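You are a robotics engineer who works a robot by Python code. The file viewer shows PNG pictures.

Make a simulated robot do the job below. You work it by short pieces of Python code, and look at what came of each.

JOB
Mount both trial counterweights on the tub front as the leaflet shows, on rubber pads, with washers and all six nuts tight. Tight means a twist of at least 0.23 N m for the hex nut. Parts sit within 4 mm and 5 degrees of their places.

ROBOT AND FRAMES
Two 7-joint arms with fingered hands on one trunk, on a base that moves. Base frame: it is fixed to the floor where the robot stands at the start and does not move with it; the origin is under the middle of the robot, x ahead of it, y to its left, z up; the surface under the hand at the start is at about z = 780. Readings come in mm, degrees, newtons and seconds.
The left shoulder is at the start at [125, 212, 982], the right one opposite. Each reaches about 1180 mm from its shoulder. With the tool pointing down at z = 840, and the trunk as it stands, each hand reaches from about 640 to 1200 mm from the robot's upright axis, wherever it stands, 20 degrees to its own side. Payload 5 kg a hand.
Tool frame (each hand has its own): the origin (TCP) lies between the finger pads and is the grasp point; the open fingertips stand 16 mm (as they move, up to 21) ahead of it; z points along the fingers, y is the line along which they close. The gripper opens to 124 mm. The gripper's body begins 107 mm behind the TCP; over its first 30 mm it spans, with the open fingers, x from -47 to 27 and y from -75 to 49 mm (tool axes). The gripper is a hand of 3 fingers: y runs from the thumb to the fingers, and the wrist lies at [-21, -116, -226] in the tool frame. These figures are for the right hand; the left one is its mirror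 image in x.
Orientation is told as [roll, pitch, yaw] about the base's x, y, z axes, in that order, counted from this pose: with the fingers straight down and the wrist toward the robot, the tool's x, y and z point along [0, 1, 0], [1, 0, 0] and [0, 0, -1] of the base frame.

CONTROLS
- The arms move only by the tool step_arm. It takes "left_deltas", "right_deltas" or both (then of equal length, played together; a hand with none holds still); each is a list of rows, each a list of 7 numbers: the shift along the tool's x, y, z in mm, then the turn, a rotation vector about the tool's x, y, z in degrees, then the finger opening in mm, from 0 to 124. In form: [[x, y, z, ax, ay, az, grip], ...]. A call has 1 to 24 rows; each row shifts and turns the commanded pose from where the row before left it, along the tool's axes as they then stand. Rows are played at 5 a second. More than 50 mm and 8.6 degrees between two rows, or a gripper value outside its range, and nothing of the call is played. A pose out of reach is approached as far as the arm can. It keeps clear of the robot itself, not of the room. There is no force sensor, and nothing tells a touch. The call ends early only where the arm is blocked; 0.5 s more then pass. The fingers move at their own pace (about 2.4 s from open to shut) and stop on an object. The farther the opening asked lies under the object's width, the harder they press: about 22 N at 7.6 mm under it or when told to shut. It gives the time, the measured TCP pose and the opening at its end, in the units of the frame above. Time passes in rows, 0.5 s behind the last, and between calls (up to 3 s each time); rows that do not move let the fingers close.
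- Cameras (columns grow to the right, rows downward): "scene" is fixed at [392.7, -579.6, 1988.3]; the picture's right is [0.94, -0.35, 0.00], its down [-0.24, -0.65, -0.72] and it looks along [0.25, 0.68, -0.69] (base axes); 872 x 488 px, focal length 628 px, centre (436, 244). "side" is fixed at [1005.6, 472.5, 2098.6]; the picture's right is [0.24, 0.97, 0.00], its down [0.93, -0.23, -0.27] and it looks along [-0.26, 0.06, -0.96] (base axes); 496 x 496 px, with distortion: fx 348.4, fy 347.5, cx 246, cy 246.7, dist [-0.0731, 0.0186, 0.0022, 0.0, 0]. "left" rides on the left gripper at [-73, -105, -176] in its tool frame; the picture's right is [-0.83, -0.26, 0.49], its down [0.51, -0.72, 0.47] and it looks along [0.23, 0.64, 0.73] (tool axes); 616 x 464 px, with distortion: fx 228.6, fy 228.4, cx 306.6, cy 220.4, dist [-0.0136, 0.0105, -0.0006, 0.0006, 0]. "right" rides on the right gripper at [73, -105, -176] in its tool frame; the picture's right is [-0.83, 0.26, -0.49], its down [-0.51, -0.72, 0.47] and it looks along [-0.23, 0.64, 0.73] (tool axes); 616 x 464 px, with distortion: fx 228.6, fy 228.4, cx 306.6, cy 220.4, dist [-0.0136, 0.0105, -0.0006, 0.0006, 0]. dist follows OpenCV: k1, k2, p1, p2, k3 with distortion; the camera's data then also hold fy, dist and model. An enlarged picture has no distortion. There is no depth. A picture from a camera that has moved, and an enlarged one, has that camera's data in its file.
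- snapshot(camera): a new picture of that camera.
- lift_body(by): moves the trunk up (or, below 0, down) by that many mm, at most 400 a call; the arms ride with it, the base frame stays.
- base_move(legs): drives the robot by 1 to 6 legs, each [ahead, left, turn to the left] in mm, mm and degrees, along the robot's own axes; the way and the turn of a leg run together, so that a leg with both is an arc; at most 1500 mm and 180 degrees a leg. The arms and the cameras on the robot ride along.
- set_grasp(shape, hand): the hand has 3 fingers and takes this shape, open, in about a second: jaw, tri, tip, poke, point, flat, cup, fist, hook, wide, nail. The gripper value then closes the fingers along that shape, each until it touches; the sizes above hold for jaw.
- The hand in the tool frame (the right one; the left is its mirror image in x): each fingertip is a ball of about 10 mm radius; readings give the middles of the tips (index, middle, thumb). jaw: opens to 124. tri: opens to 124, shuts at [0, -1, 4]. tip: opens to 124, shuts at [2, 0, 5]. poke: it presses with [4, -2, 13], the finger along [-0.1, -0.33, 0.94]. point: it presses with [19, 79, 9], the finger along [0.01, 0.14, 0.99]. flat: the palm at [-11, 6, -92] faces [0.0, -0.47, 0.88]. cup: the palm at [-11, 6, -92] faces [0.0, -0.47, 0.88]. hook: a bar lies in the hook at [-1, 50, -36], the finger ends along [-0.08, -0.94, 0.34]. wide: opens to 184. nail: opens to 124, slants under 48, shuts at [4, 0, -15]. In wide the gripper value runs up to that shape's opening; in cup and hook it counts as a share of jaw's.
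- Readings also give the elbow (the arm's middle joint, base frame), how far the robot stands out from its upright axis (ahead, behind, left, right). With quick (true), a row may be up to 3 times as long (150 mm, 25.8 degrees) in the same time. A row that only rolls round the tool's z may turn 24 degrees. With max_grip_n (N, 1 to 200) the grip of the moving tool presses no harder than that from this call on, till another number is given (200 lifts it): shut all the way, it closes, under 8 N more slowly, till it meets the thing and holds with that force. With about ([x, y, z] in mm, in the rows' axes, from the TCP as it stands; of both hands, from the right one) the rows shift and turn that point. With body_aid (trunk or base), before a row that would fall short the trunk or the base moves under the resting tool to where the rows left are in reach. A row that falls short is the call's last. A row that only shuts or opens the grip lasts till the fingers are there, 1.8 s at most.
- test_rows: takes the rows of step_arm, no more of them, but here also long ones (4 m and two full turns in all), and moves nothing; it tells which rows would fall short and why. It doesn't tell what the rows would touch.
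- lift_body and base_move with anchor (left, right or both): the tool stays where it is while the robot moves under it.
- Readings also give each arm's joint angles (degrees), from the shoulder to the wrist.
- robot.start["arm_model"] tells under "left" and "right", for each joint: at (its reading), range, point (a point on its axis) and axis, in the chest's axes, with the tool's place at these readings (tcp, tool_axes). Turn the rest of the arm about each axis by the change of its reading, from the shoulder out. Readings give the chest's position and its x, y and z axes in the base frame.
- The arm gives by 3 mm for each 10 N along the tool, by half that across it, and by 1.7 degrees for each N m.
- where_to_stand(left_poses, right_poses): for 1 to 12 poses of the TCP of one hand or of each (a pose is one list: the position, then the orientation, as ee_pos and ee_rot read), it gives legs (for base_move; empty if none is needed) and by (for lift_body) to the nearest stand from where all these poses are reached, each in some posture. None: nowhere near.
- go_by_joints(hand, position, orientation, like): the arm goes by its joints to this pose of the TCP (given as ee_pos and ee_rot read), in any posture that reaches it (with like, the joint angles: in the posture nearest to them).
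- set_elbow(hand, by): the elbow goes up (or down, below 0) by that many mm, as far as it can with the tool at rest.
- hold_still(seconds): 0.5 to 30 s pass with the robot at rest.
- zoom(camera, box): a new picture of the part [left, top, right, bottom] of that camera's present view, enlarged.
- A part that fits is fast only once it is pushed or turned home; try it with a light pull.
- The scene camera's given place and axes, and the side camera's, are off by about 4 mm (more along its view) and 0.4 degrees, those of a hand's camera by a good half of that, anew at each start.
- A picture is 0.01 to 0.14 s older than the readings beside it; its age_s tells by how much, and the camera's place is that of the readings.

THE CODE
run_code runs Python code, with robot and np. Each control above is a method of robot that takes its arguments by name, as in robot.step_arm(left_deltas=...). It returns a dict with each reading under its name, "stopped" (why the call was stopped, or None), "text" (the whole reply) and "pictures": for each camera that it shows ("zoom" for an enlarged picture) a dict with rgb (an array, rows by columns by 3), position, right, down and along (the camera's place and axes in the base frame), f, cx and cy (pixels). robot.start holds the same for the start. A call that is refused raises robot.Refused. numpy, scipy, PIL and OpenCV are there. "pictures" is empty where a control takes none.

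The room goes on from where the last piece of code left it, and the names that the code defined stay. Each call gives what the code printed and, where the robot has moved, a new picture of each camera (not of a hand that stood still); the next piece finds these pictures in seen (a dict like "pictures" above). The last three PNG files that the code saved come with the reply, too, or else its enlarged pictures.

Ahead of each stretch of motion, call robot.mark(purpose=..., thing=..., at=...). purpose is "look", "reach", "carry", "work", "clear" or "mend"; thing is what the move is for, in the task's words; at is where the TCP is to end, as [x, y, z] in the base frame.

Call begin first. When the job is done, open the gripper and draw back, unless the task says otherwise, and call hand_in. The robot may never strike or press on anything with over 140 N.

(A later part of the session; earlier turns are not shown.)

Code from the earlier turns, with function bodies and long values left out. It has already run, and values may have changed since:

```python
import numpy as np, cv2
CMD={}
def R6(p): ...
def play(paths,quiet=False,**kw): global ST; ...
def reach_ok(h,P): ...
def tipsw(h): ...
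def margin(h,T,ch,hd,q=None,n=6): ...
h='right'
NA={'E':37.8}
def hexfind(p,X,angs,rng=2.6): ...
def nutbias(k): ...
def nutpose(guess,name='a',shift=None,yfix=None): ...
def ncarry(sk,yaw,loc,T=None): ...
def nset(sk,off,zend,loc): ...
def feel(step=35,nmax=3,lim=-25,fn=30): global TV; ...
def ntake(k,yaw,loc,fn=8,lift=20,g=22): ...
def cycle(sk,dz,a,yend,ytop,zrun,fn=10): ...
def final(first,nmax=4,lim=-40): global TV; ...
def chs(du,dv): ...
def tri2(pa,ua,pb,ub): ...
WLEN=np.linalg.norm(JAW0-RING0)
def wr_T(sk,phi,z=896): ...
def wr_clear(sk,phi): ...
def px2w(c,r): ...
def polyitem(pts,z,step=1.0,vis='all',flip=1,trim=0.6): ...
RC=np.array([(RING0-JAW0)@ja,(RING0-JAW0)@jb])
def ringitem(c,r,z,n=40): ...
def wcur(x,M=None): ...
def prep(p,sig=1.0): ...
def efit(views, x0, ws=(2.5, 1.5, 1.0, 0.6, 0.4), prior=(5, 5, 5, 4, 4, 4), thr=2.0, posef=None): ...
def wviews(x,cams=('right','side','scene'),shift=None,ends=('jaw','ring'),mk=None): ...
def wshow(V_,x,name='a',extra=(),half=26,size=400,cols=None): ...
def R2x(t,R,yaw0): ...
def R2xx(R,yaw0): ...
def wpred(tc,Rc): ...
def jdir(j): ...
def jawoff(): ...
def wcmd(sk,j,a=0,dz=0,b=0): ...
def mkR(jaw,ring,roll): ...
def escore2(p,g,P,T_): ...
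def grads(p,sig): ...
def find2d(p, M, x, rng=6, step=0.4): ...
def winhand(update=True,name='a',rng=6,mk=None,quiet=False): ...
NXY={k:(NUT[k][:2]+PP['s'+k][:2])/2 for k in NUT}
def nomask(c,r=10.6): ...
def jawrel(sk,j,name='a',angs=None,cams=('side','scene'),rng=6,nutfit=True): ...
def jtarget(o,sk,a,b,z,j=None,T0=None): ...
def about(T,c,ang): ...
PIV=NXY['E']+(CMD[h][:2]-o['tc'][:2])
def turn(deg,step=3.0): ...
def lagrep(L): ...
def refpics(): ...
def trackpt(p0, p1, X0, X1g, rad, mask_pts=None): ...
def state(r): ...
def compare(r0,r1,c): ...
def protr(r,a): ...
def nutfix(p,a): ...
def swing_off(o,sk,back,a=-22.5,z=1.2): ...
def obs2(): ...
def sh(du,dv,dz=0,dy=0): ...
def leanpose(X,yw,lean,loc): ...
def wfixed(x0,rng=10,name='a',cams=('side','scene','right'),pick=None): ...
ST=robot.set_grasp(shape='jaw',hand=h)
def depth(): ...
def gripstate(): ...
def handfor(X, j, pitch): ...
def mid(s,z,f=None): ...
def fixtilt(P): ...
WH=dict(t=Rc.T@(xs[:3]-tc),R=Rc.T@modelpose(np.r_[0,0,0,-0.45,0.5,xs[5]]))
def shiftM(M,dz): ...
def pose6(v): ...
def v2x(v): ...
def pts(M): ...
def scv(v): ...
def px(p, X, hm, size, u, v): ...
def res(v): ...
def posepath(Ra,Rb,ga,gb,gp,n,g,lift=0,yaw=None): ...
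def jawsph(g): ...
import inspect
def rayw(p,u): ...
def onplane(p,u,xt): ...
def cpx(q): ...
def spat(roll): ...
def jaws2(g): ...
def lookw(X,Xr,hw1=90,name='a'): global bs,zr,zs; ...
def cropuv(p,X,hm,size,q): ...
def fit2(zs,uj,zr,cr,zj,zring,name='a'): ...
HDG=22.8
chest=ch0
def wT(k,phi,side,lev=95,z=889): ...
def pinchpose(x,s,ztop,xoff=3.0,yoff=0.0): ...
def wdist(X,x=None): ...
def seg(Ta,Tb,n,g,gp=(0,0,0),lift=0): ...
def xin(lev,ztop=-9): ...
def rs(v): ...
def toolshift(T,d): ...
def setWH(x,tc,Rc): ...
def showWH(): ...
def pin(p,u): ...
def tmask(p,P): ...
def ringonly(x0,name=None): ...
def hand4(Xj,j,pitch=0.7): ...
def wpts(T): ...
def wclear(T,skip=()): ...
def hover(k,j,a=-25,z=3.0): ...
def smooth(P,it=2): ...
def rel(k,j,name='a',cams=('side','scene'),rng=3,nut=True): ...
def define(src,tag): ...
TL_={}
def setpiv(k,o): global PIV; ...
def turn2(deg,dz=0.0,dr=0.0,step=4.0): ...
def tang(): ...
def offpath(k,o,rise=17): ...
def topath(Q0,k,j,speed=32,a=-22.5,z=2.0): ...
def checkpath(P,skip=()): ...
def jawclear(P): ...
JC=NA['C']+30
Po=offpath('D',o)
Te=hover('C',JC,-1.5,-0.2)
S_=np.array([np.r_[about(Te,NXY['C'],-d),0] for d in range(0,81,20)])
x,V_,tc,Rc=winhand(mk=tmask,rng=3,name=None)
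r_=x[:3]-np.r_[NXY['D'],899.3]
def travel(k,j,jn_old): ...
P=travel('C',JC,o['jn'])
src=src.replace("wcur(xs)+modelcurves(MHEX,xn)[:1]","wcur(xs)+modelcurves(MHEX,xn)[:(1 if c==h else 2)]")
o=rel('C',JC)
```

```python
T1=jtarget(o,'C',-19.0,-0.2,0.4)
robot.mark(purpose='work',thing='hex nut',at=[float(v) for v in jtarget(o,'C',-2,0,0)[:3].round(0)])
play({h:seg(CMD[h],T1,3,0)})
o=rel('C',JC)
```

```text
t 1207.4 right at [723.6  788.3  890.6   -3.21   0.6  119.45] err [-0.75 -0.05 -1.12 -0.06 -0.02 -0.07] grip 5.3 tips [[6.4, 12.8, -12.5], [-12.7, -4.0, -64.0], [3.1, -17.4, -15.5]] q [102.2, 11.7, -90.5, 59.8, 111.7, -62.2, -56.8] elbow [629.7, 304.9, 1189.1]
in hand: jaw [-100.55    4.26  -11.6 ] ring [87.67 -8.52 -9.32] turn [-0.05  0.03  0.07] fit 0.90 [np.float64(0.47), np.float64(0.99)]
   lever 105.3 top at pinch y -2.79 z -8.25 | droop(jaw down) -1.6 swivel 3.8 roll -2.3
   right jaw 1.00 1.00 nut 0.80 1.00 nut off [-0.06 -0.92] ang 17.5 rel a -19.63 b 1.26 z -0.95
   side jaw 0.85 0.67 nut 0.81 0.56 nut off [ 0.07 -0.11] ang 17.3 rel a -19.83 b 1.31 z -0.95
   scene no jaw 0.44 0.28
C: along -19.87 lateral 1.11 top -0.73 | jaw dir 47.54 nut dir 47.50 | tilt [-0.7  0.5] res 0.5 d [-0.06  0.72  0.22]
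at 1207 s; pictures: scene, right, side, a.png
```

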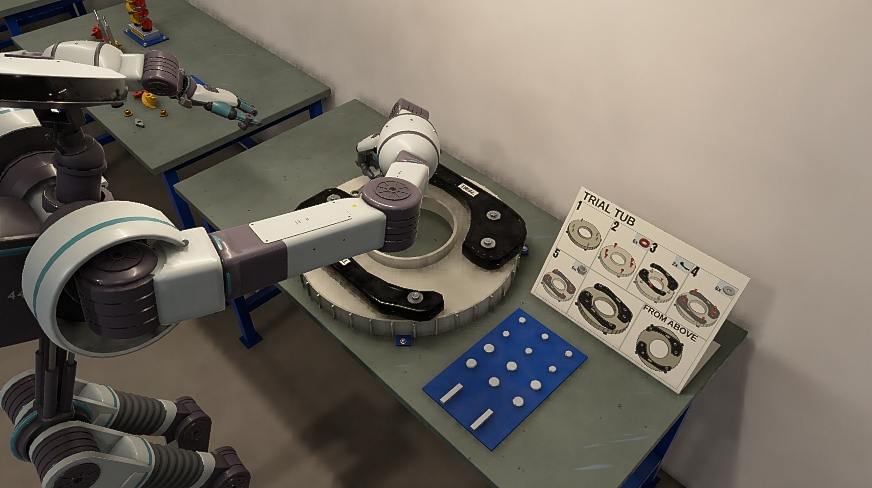

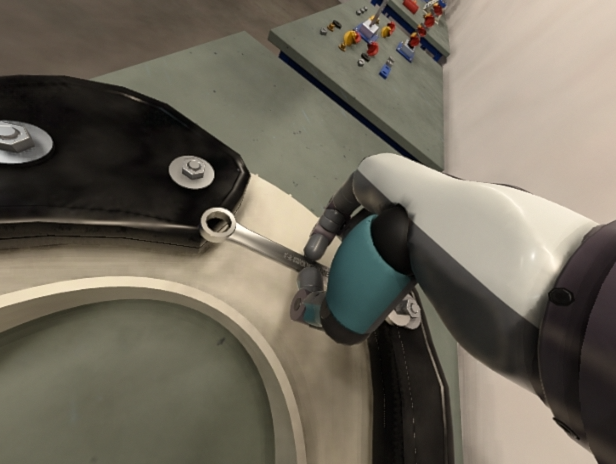

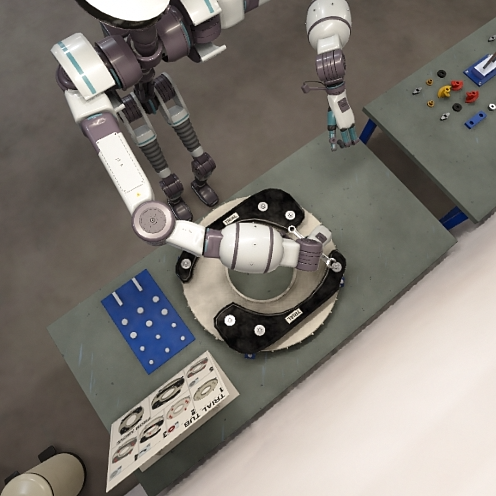

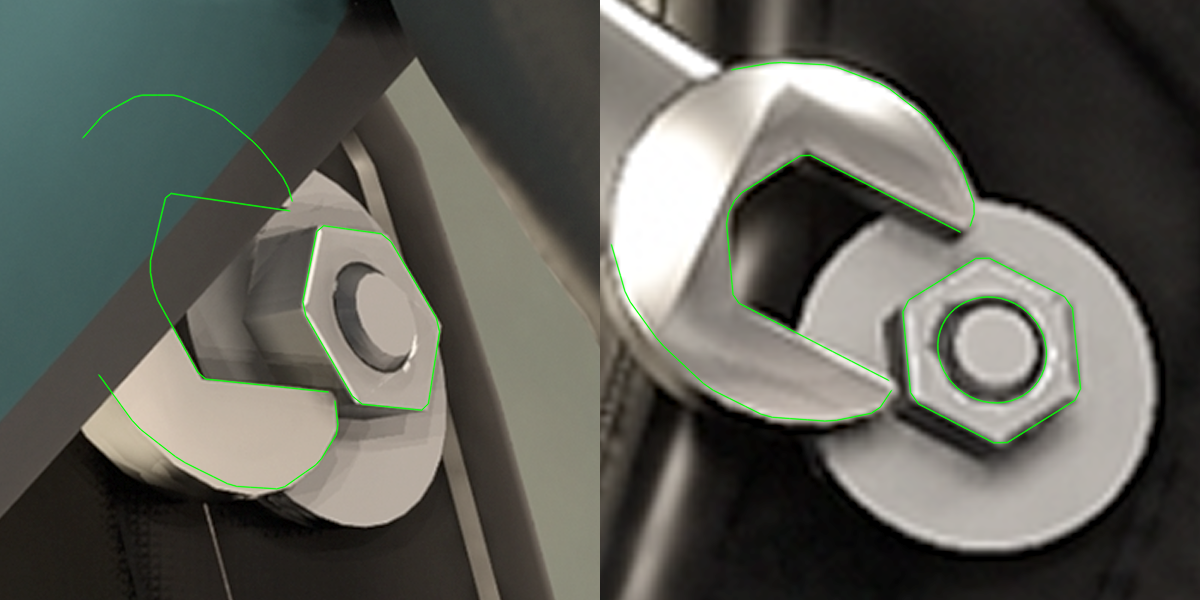

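```python
def enter(k,o,b=0.0,z=-0.1,a=-14.8):
    Q=[CMD[h].copy()]+[np.r_[jtarget(o,k,aa,b,z),0] for aa in (min(o['a']+0.5,-19),min(o['a']+1.5,-18.3),-17,a)]
    play({h:np.array(Q)})
enter('C',o,-0.1)
o=rel('C',JC)
```

```text
t 1208.5 right at [728.2  790.   892.    -3.21   0.6  119.45] err [-0.42 -1.33 -0.35 -0.06 -0.02 -0.03] grip 5.3 tips [[6.4, 12.8, -12.5], [-12.7, -4.0, -64.0], [3.1, -17.4, -15.5]] q [102.1, 11.0, -90.2, 58.2, 111.9, -62.9, -57.6] elbow [626.4, 312.9, 1186.4]
in hand: jaw [-100.55    4.47  -11.67] ring [87.65 -8.67 -9.31] turn [-0.   -0.02 -0.11] fit 0.91 [np.float64(0.48), np.float64(0.98)]
   lever 105.3 top at pinch y -2.78 z -8.28 | droop(jaw down) -1.6 swivel 4.0 roll -2.3
   right jaw 1.00 1.00 nut 0.72 1.00 nut off [-0.96 -1.13] ang 17.1 rel a -14.30 b -0.21 z -0.63
   side jaw 0.86 0.75 nut 0.77 0.50 nut off [-0.13 -0.23] ang 19.1 rel a -15.00 b -0.19 z -0.79
   scene no jaw 0.43 0.25
C: along -15.09 lateral -0.58 top 0.08 | jaw dir 47.60 nut dir 47.15 | tilt [-0.6  0.5] res 0.5 d [0.58 0.4  0.71]
at 1208 s; pictures: scene, right, side, a.png
```

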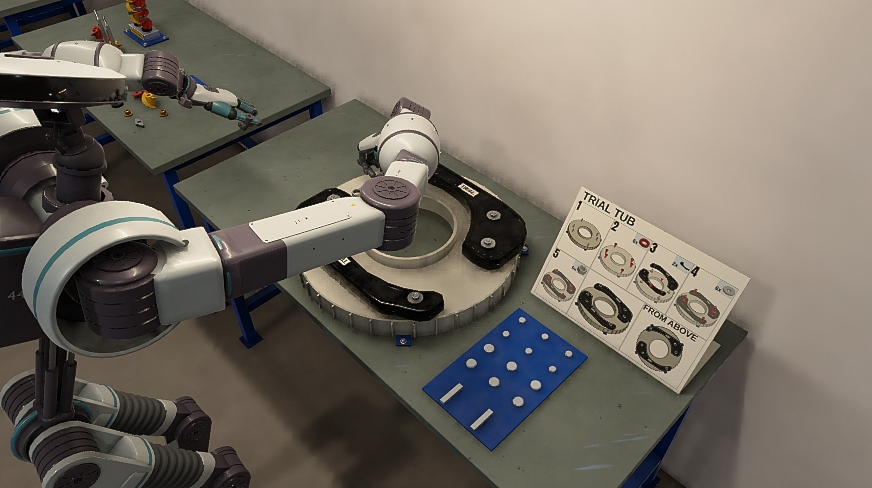

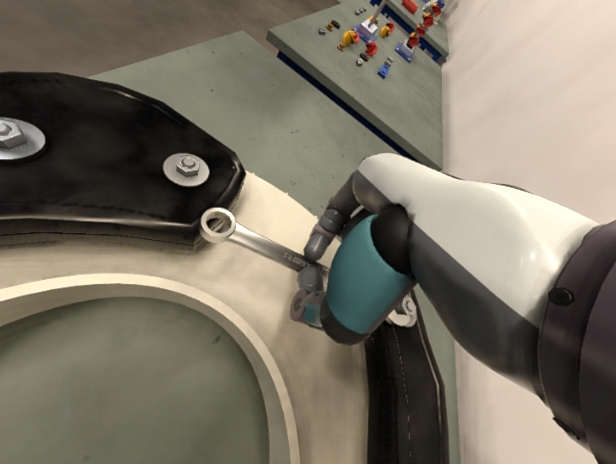

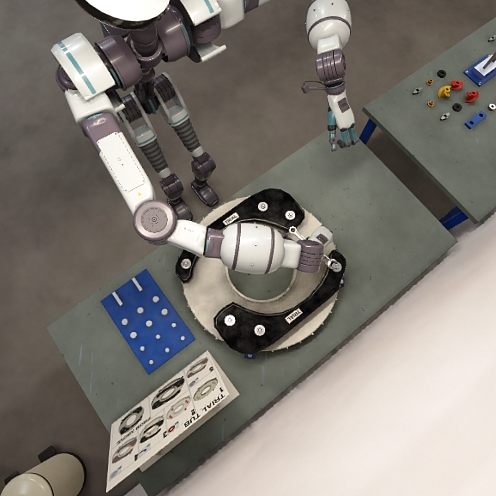

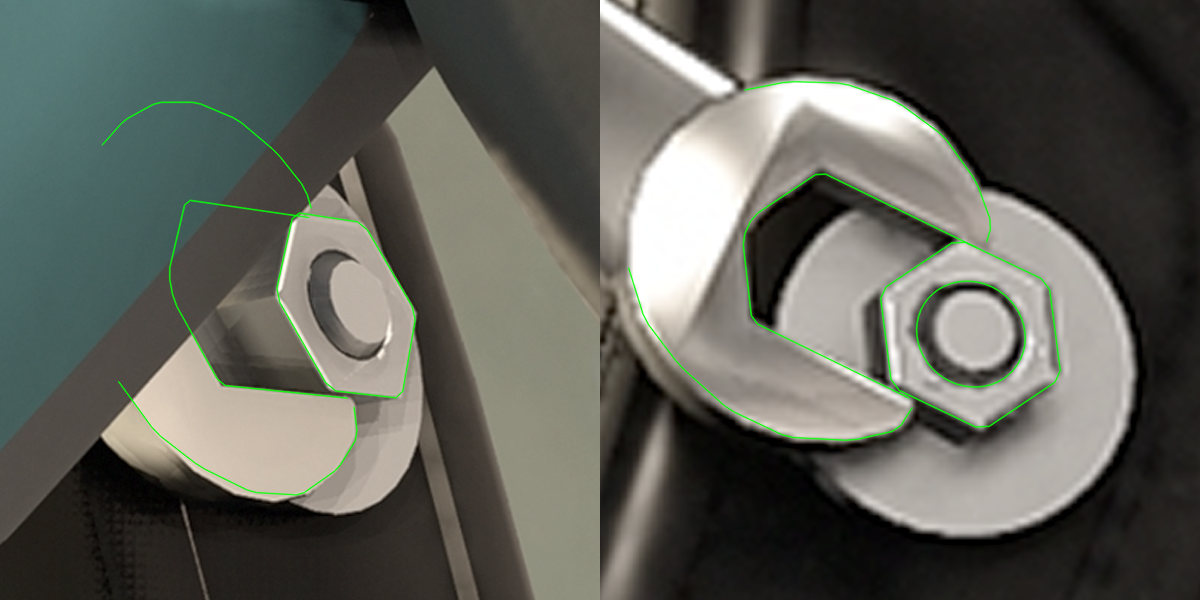

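```python
def home(k,o,z=-0.1):
    T1=jtarget(o,k,-2.3,-0.3,z,j=o['j']); play({h:seg(CMD[h],T1,5,0)})
def ygive():
    t,R=WH['t'],WH['R']; e=R@np.r_[RC,0]/WLEN; s=(4.5-t[0])/e[0]; return float((t+e*s)[1])
home('C',o); o=rel('C',JC,name='b')
assert -4.5<o['a']<0 and -2<o['z']<1.5
setpiv('C',o); J0=o['jn']; Y0=ygive(); print('arm',tang())
robot.mark(purpose='work',thing='hex nut',at=[float(v) for v in about(CMD[h],PIV,-70)[:3].round(0)])
turn2(45,dz=0.3)
o=rel('C',J0-42); print('turned %.1f give %.2f arm %.2f'%(J0-o['jn'],ygive()-Y0,tang()))
```

```text
t 1209.9 right at [736.4  800.   891.4   -3.35   0.64 119.45] err [-0.71 -0.9  -0.77 -0.19  0.02 -0.03] grip 5.3 tips [[6.4, 12.8, -12.5], [-12.7, -4.0, -64.0], [3.1, -17.4, -15.5]] q [102.5, 8.9, -90.6, 54.3, 113.2, -63.4, -59.6] elbow [621.6, 327.9, 1187.1]
in hand: jaw [-100.58    3.78  -11.2 ] ring [87.7  -8.27 -9.77] turn [0.18 0.27 0.33] fit 0.90 [np.float64(0.52), np.float64(0.92)]
   lever 105.3 top at pinch y -2.87 z -8.33 | droop(jaw down) -1.3 swivel 3.6 roll -2.1
   right jaw 1.00 1.00 nut 0.36 0.96 nut off [ 0.06 -0.77] ang 16.4 rel a -0.96 b -0.11 z -0.88
   side jaw 0.88 0.66 nut 0.86 0.50 nut off [ 0.01 -0.17] ang 18.3 rel a -1.75 b -0.05 z -0.55
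   scene no jaw 0.23 0.23
C: along -1.80 lateral -0.32 top -0.10 | jaw dir 47.25 nut dir 46.47 | tilt [-0.9  0.7] res 0.5 d [-0.5   0.04  0.78]
pivot offset [0.88 0.15]
arm -0.986308482275101
t 1212.6 right at [722.1  878.3  892.4   -1.86   2.6   74.26] err [-1.6   0.54 -0.07 -0.07 -0.07 -0.23] grip 5.2 tips [[6.4, 12.8, -12.5], [-12.7, -4.0, -64.0], [3.1, -17.4, -15.5]] q [110.0, 6.0, -106.1, 64.4, 90.9, -39.3, 9.2] elbow [619.4, 353.6, 1242.4]
in hand: jaw [-100.4     2.85   -9.47] ring [ 87.97  -7.66 -10.92] turn [0.06 0.87 0.47] fit 0.81 [np.float64(0.5), np.float64(0.8)]
   lever 105.1 top at pinch y -2.93 z -8.21 | droop(jaw down) -0.5 swivel 3.2 roll -2.0
   right jaw 1.00 1.00 nut 0.36 0.97 nut off [-1.69 -0.58] ang -25.7 rel a -0.82 b -0.04 z -1.47
   side jaw 0.83 0.58 nut 0.84 0.57 nut off [ 0.04 -0.2 ] ang -27.4 rel a -1.77 b 0.38 z -1.38
   scene no jaw 0.19 0.17
C: along -1.69 lateral -0.13 top -0.64 | jaw dir 1.70 nut dir 4.26 | tilt [-0.   1.7] res 1.2 d [0.83 0.42 0.82]
turned 42.2 give -0.06 arm -0.03
at 1213 s; pictures: scene, right, side, b.png, a.png
```

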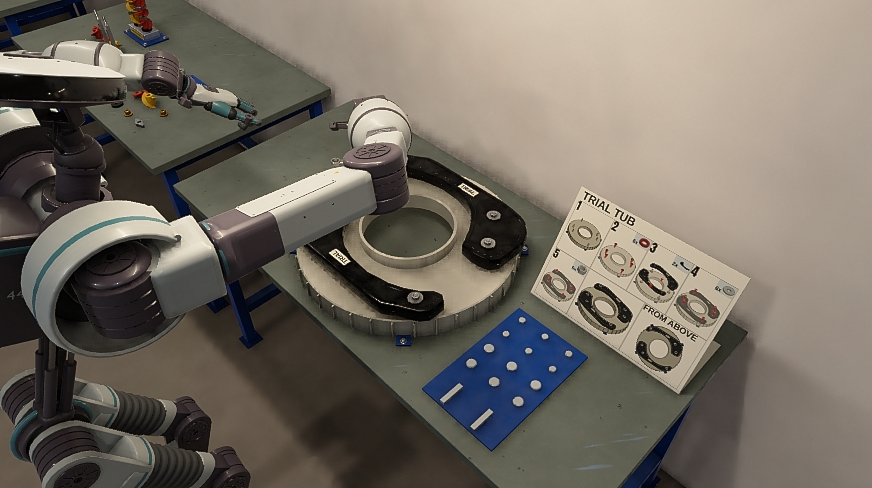

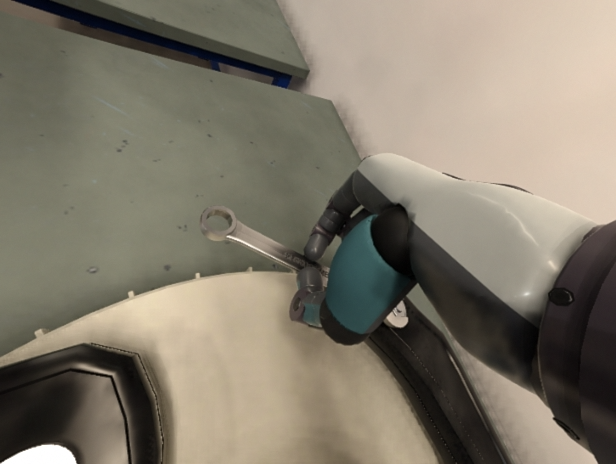

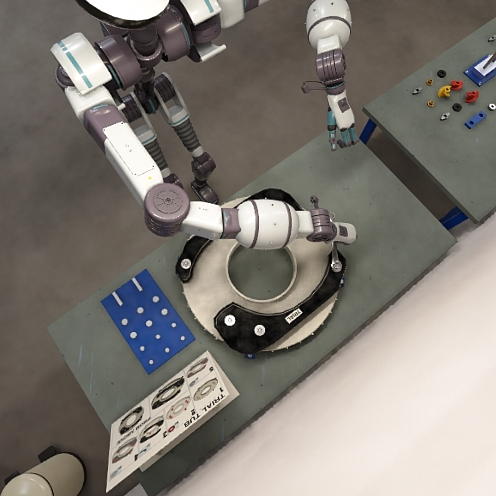

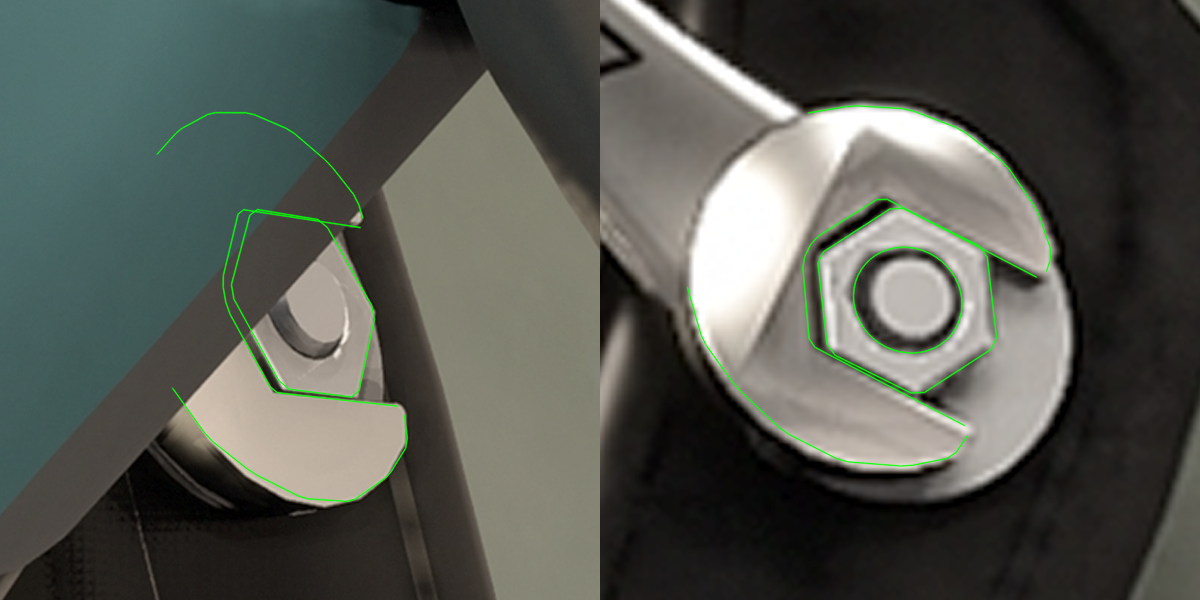

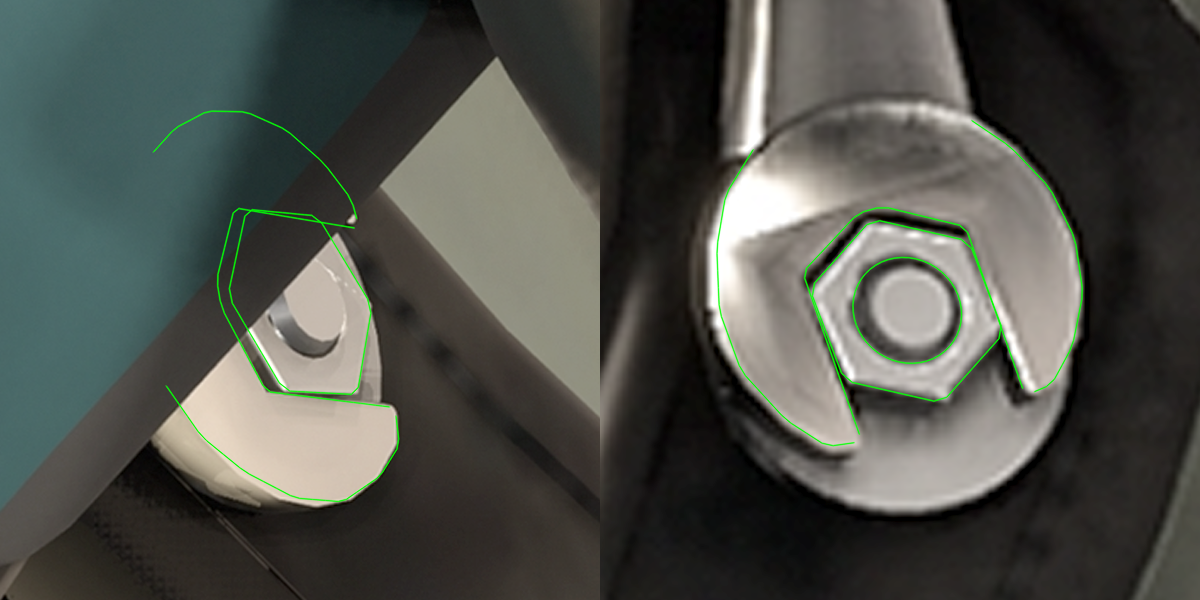

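```python
def stroke(k,deg,dz=0.2,name='a'):
    global o
    turn2(deg,dz=dz); o=rel(k,o['jn']-deg,name=name); print('==== %s turned %.1f give %.2f arm %.2f'%(k,J0-o['jn'],ygive()-Y0,tang()))
stroke('C',28)
```

```text
t 1214.5 right at [744.5  920.9  892.9   -0.     3.04  46.36] err [-1.28 -0.96  0.23  0.33 -0.16 -0.12] grip 5.2 tips [[6.4, 12.8, -12.5], [-12.7, -4.0, -64.0], [3.1, -19.7, -16.5]] q [112.4, -2.1, -112.6, 58.2, 75.3, -42.8, 50.5] elbow [594.9, 414.9, 1262.5]
in hand: jaw [-100.17    3.18   -9.75] ring [ 88.13  -8.55 -10.48] turn [ 0.38 -0.24 -0.38] fit 0.89 [np.float64(0.48), np.float64(0.99)]
   lever 104.9 top at pinch y -3.28 z -8.09 | droop(jaw down) -0.7 swivel 3.5 roll -1.7
   right jaw 1.00 1.00 nut 0.34 0.78 nut off [-1.83 -0.05] ang -53.6 rel a -1.48 b -0.15 z -0.90
   side jaw 0.78 0.74 nut 0.89 0.70 nut off [ 0.08 -0.17] ang -52.8 rel a -1.77 b 0.11 z -0.98
   scene jaw 0.83 0.64 nut 0.58 0.87 nut off [-0.06 -0.73] ang -52.4 rel a -1.59 b -0.63 z -0.30
C: along -1.68 lateral -0.13 top -0.69 | jaw dir -25.74 nut dir -23.60 | tilt [0.9 1.3] res 1.1 d [1.64 0.15 0.21]
==== C turned 70.1 give -0.41 arm -1.38
at 1214 s; pictures: scene, right, side, a.png
```

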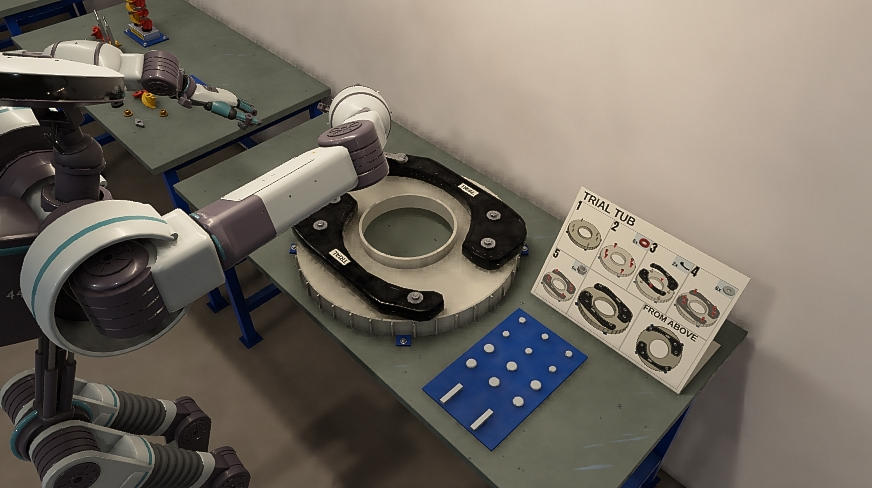

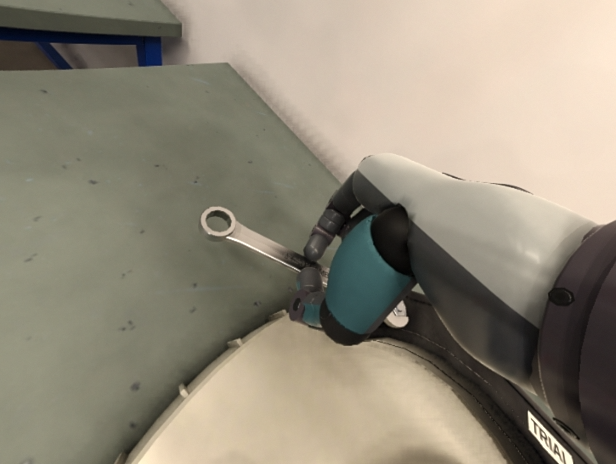

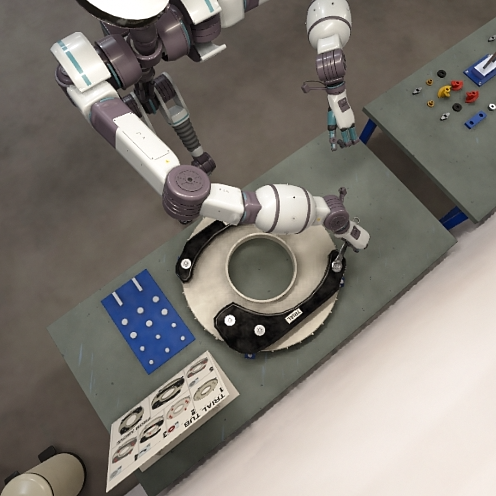

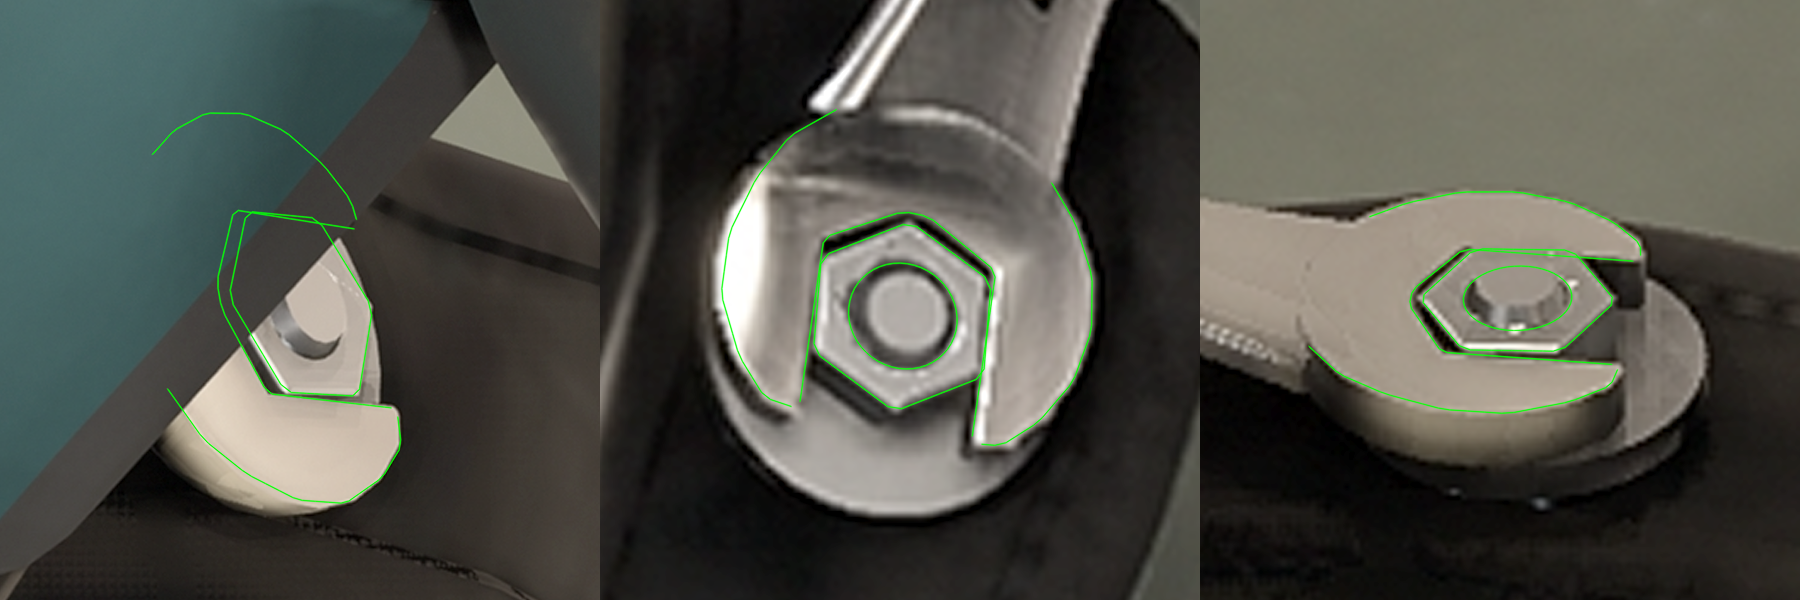

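```python
reach_ok(h,np.array([np.r_[about(CMD[h],PIV,-d),0] for d in np.linspace(0,27,7)]))
stroke('C',22)
```

```text
t 1216.1 right at [773.   944.7  894.1    1.36   2.81  24.36] err [-3.27 -1.32  1.23  0.47 -0.28 -0.13] grip 4.7 tips [[6.3, 10.7, -12.8], [-12.7, -4.0, -64.0], [3.1, -19.7, -16.5]] q [107.0, -8.5, -103.2, 46.1, 62.4, -56.8, 66.8] elbow [562.5, 459.4, 1218.0]
in hand: jaw [-100.3     3.06  -10.17] ring [ 87.96  -9.25 -10.15] turn [-0.13 -0.22 -0.18] fit 0.92 [np.float64(0.46), np.float64(0.99)]
   lever 105.0 top at pinch y -3.73 z -8.09 | droop(jaw down) -0.9 swivel 3.7 roll -1.8
   right jaw 1.00 1.00 nut 0.33 0.76 nut off [-2.18 -0.71] ang -74.8 rel a -2.04 b -0.23 z -0.32
   side jaw 0.83 0.74 nut 0.95 0.57 nut off [-0.06 -0.38] ang -73.1 rel a -1.64 b 0.14 z -0.57
   scene jaw 0.77 0.51 nut 0.62 0.91 nut off [-0.12 -0.87] ang -75.2 rel a -1.53 b -0.27 z -0.32
C: along -1.69 lateral -0.05 top -0.61 | jaw dir -47.68 nut dir -44.79 | tilt [1.3 0.9] res 1.7 d [ 2.54  0.56 -0.29]
==== C turned 91.3 give -0.86 arm -3.10
at 1216 s; pictures: scene, right, side, a.png
```

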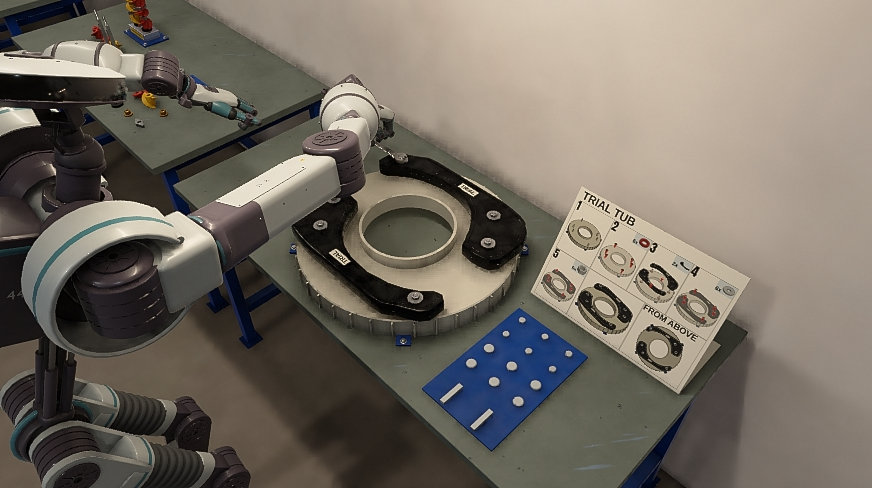

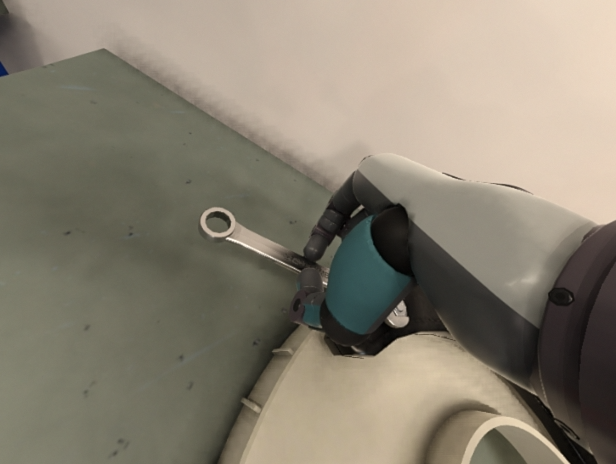

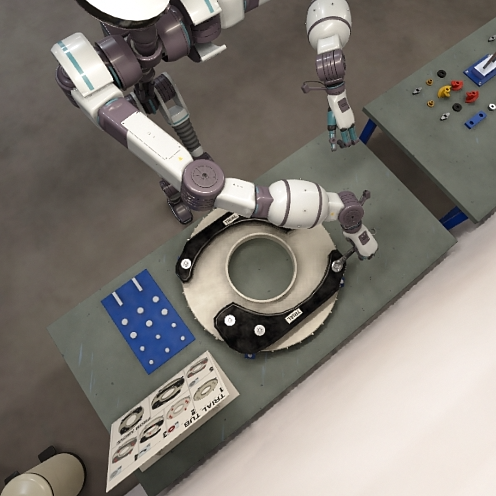

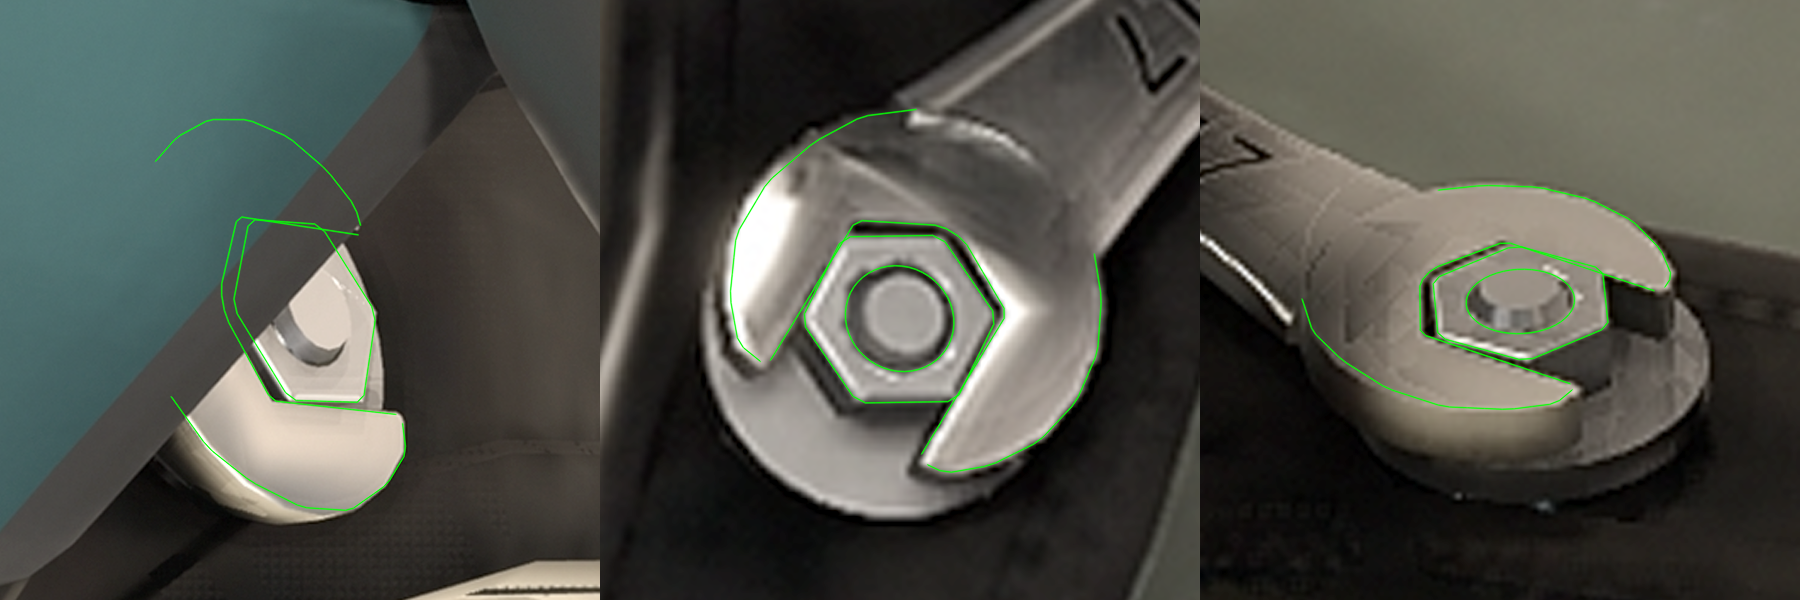

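```python
def vis_arm(o): return float((o['tc']-CMD[h][:3])@jdir(CMD[h][5]))
def unload(k,deg=4.5):
    global o
    a0,y0,j0,t0=vis_arm(o),ygive(),o['jn'],tang()
    turn2(-deg,step=2.5); o=rel(k,o['jn'])
    TL_[k]=dict(turn=J0-o['jn'],pinch=ygive()-y0,arm=vis_arm(o)-a0,armread=tang()-t0,back=o['jn']-j0); print('====',k,{a:round(b,2) for a,b in TL_[k].items()})
    NA[k]=(o['jn']-30)%60
unload('C',4.2)
```

```text
t 1217.0 right at [768.4  942.3  891.4    0.92   2.9   28.76] err [-1.37 -0.04 -1.47  0.25 -0.25  0.08] grip 5.1 tips [[5.2, 12.0, -12.7], [-12.7, -4.0, -64.0], [3.3, -18.4, -15.6]] q [105.0, -6.7, -98.7, 48.4, 59.0, -57.0, 62.1] elbow [565.8, 446.7, 1206.0]
in hand: jaw [-100.22    2.68  -10.49] ring [88.18 -7.37 -9.8 ] turn [-0.1  -0.2   0.69] fit 0.88 [np.float64(0.51), np.float64(1.0)]
   lever 104.9 top at pinch y -2.84 z -8.04 | droop(jaw down) -1.1 swivel 3.0 roll -1.9
   right jaw 1.00 1.00 nut 0.38 0.86 nut off [-3.11  1.65] ang -74.1 rel a 1.04 b 0.55 z -2.83
   side jaw 0.84 0.79 nut 0.95 0.61 nut off [ 0.08 -0.26] ang -74.4 rel a -2.37 b 0.41 z -2.83
   scene jaw 0.72 0.67 nut 0.53 0.81 nut off [-0.14 -0.89] ang -73.4 rel a -2.42 b 1.29 z -1.42
C: along -1.62 lateral -0.05 top -0.38 | jaw dir -43.95 nut dir -44.09 | tilt [0.8 0.7] res 1.6 d [ 0.78 -0.22  2.46]
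==== C {'turn': np.float64(90.56), 'pinch': 0.89, 'arm': 0.12, 'armread': 2.26, 'back': np.float64(0.7)}
at 1217 s; pictures: scene, right, side, a.png
```

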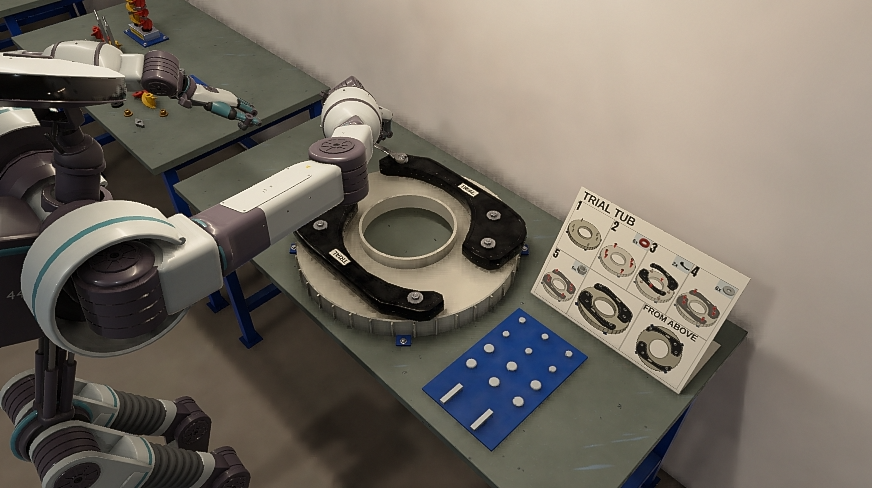

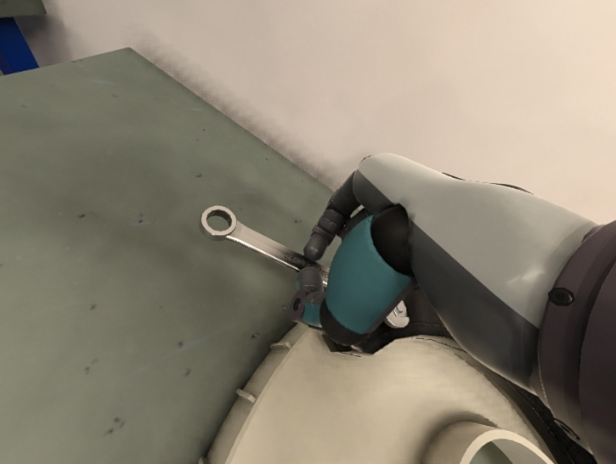

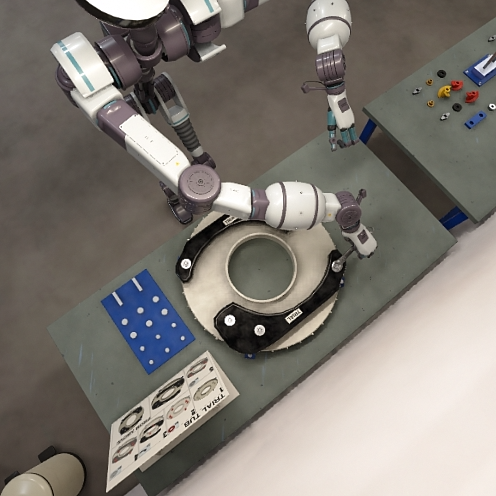

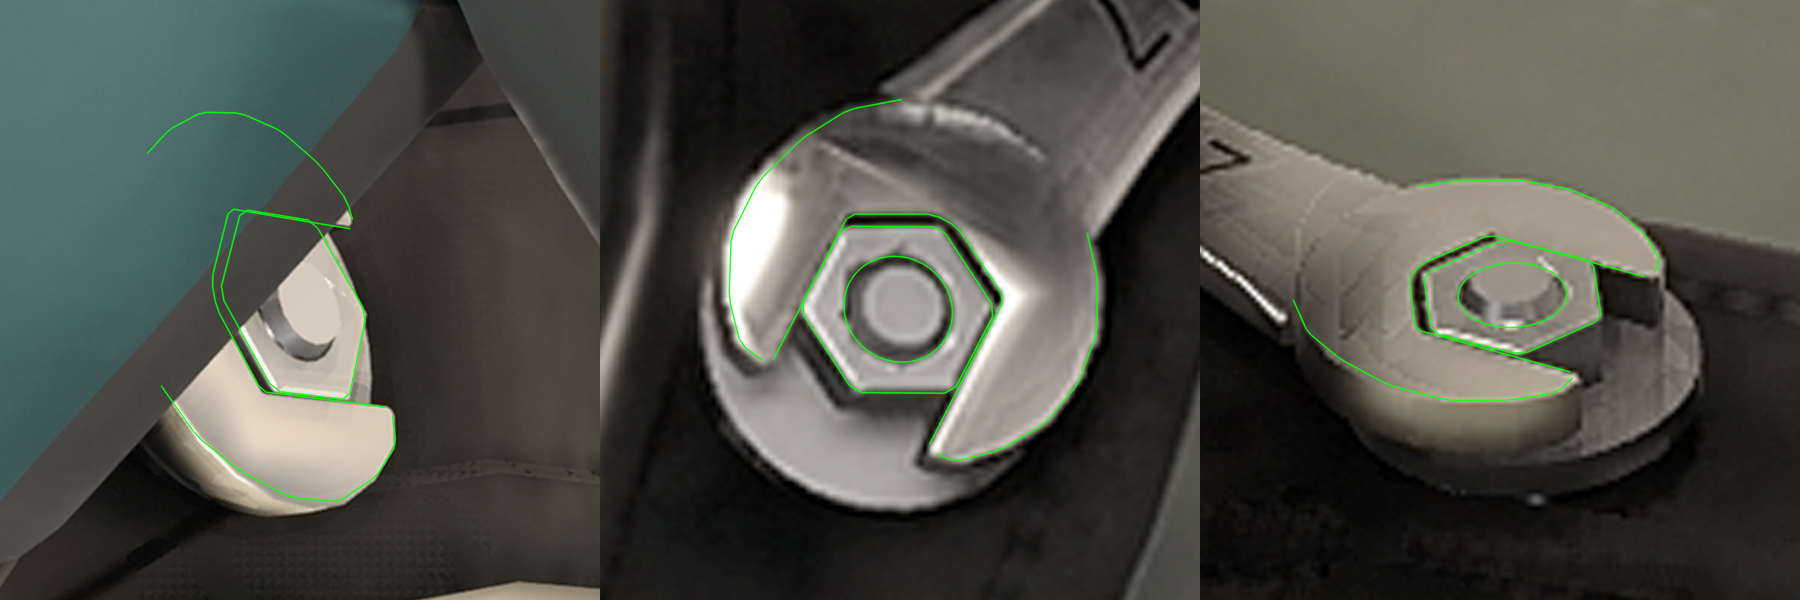

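```python
def slideoff(k):
    P=offpath(k,o)[:5]
    robot.mark(purpose='clear',thing='wrench off hex nut',at=[float(v) for v in P[4,:3].round(0)])
    play({h:P})
    x,V_,tc,Rc=winhand(mk=tmask,rng=4,name=None); showWH()
    r_=x[:3]-np.r_[NXY[k],899.3]; print('jaw from nut',r_.round(1),np.linalg.norm(r_[:2]).round(1)); assert np.linalg.norm(r_[:2])>21.5
def sweep(k,j,deg):
    Te=hover(k,j,-1.5,-0.2); S_=np.array([np.r_[about(Te,NXY[k],-d),0] for d in range(0,deg+1,10)])
    for q in S_[::2]:
        cam=q[:3]+R6(q[:6])@[73,-105,-176]
        print(q[:3].round(0),'yaw %.0f'%q[5],wclear(q),'margin',margin(h,q[:6],chest,HDG)[0],'cam to left tips %.0f'%np.linalg.norm(tipsw('left')-cam,axis=1).min())
    return S_
JB=NA['B']+30-60; S_=sweep('B',JB,140); print(tipsw('left').round(0))
JA_=NA['A']+30-60; sweep('A',JA_+60,140); 
JF=NA['F']+30-60; sweep('F',JF,140);
```

```text
[492. 736. 891.] yaw 96 ((8.3, 'near'), (5.8, 'near')) margin 47 cam to left tips 297
[493. 771. 891.] yaw 76 ((11.3, 'near'), (5.8, 'near')) margin 43 cam to left tips 240
[506. 803. 891.] yaw 56 ((21.9, 'near'), (5.8, 'near')) margin 37 cam to left tips 176
[530. 830. 891.] yaw 36 ((38.9, 'near'), (5.8, 'near')) margin 32 cam to left tips 108
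[561. 846. 891.] yaw 16 ((45.5, 'near'), (5.8, 'near')) margin 24 cam to left tips 44
[596. 851. 891.] yaw -4 ((44.4, 'near'), (5.8, 'near')) margin 22 cam to left tips 55
[630. 844. 891.] yaw -24 ((44.5, 'near'), (5.8, 'near')) margin 18 cam to left tips 121
[660. 825. 891.] yaw -44 ((44.9, 'near'), (5.8, 'near')) margin 14 cam to left tips 189
[[ 414.  966. 1030.]
 [ 407.  993. 1021.]
 [ 449.  927. 1061.]]
[456. 595. 891.] yaw 127 ((29.3, 'near'), (5.8, 'near')) margin 50 cam to left tips 451
[439. 626. 891.] yaw 107 ((38.5, 'near'), (5.8, 'near')) margin 41 cam to left tips 417
[433. 661. 891.] yaw 87 ((35.7, 'near'), (5.8, 'near')) margin 38 cam to left tips 371
[440. 696. 891.] yaw 67 ((24.4, 'near'), (5.8, 'near')) margin 41 cam to left tips 315
[458. 726. 891.] yaw 47 ((15.0, 'near'), (5.8, 'near')) margin 31 cam to left tips 251
[486. 748. 891.] yaw 27 ((8.3, 'near'), (5.8, 'near')) margin 24 cam to left tips 182
[519. 760. 891.] yaw 7 ((8.2, 'near'), (5.8, 'near')) margin 23 cam to left tips 117
[554. 759. 891.] yaw -13 ((2.8, 'nutB'), (5.8, 'near')) margin 23 cam to left tips 84
[587. 370. 891.] yaw 68 ((8.2, 'near'), (5.8, 'near')) margin 23 cam to left tips 625
[604. 401. 891.] yaw 48 ((8.2, 'near'), (5.8, 'near')) margin 21 cam to left tips 556
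[631. 423. 891.] yaw 28 ((10.6, 'near'), (5.1, 'near')) margin 24 cam to left tips 495
[664. 435. 891.] yaw 8 ((14.4, 'near'), (5.8, 'near')) margin 30 cam to left tips 452
[700. 436. 891.] yaw -12 ((35.5, 'collar'), (5.8, 'near')) margin 22 cam to left tips 438
[733. 424. 891.] yaw -32 ((33.1, 'collar'), (5.8, 'near')) margin 20 cam to left tips 459
[760. 401. 891.] yaw -52 ((37.6, 'collar'), (5.8, 'near')) margin 21 cam to left tips 507
[777. 371. 891.] yaw -72 ((41.7, 'near'), (5.8, 'near')) margin 13 cam to left tips 570
at 1217 s; pictures: none, as the robot has not moved
```

```python
print(CMD['left'].round(1),ST.get('left_joint angles'),ST.get('left_elbow'))
TLb=CMD['left'][:6].copy(); c0=np.array([36.3,356.7]); TLb=about(TLb,c0,17); TLb[2]+=15; print(TLb.round(1))
PL_=seg(CMD['left'],TLb,14,CMD['left'][6]); reach_ok('left',PL_)
slideoff('C')
P=travel('B',JB,o['jn'])
```

```text
[ 369.5  959.9 1012.     0.     0.1   22.5  124. ] [118.6, 94.9, -101.6, 132.4, 59.7, -57.6, 46.0] [-179.3, 1015.8, 1270.4]
[ 178.6 1031.  1027.     0.     0.1   39.5]
t 1218.1 right at [754.2  957.   893.4    0.74   2.8   28.86] err [-1.2   0.74  0.03  0.07 -0.34  0.18] grip 5.1 tips [[5.2, 12.0, -12.7], [-12.7, -4.0, -64.0], [3.3, -18.4, -15.6]] q [103.2, -8.3, -94.9, 47.4, 55.5, -59.1, 61.6] elbow [560.0, 457.2, 1198.9]
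in hand: jaw [-100.24    4.27  -11.68] ring [87.97 -8.54 -8.78] turn [ 0.3  -0.69 -0.84] fit 0.93 [np.float64(0.43), np.float64(1.0)]
   lever 105.0 top at pinch y -2.81 z -8.00 | droop(jaw down) -1.8 swivel 3.9 roll -1.6
jaw from nut [-15.1  15.3   1.2] 21.5
fingers (12.8, 'near') wrench (8.0, 'near')
(3.7, 'B') [(8.4, 'B'), (6.0, 'B'), (3.7, 'B')] 19
at 1218 s; pictures: scene, right, side, 4187_zoom.png, 4188_zoom.png
```

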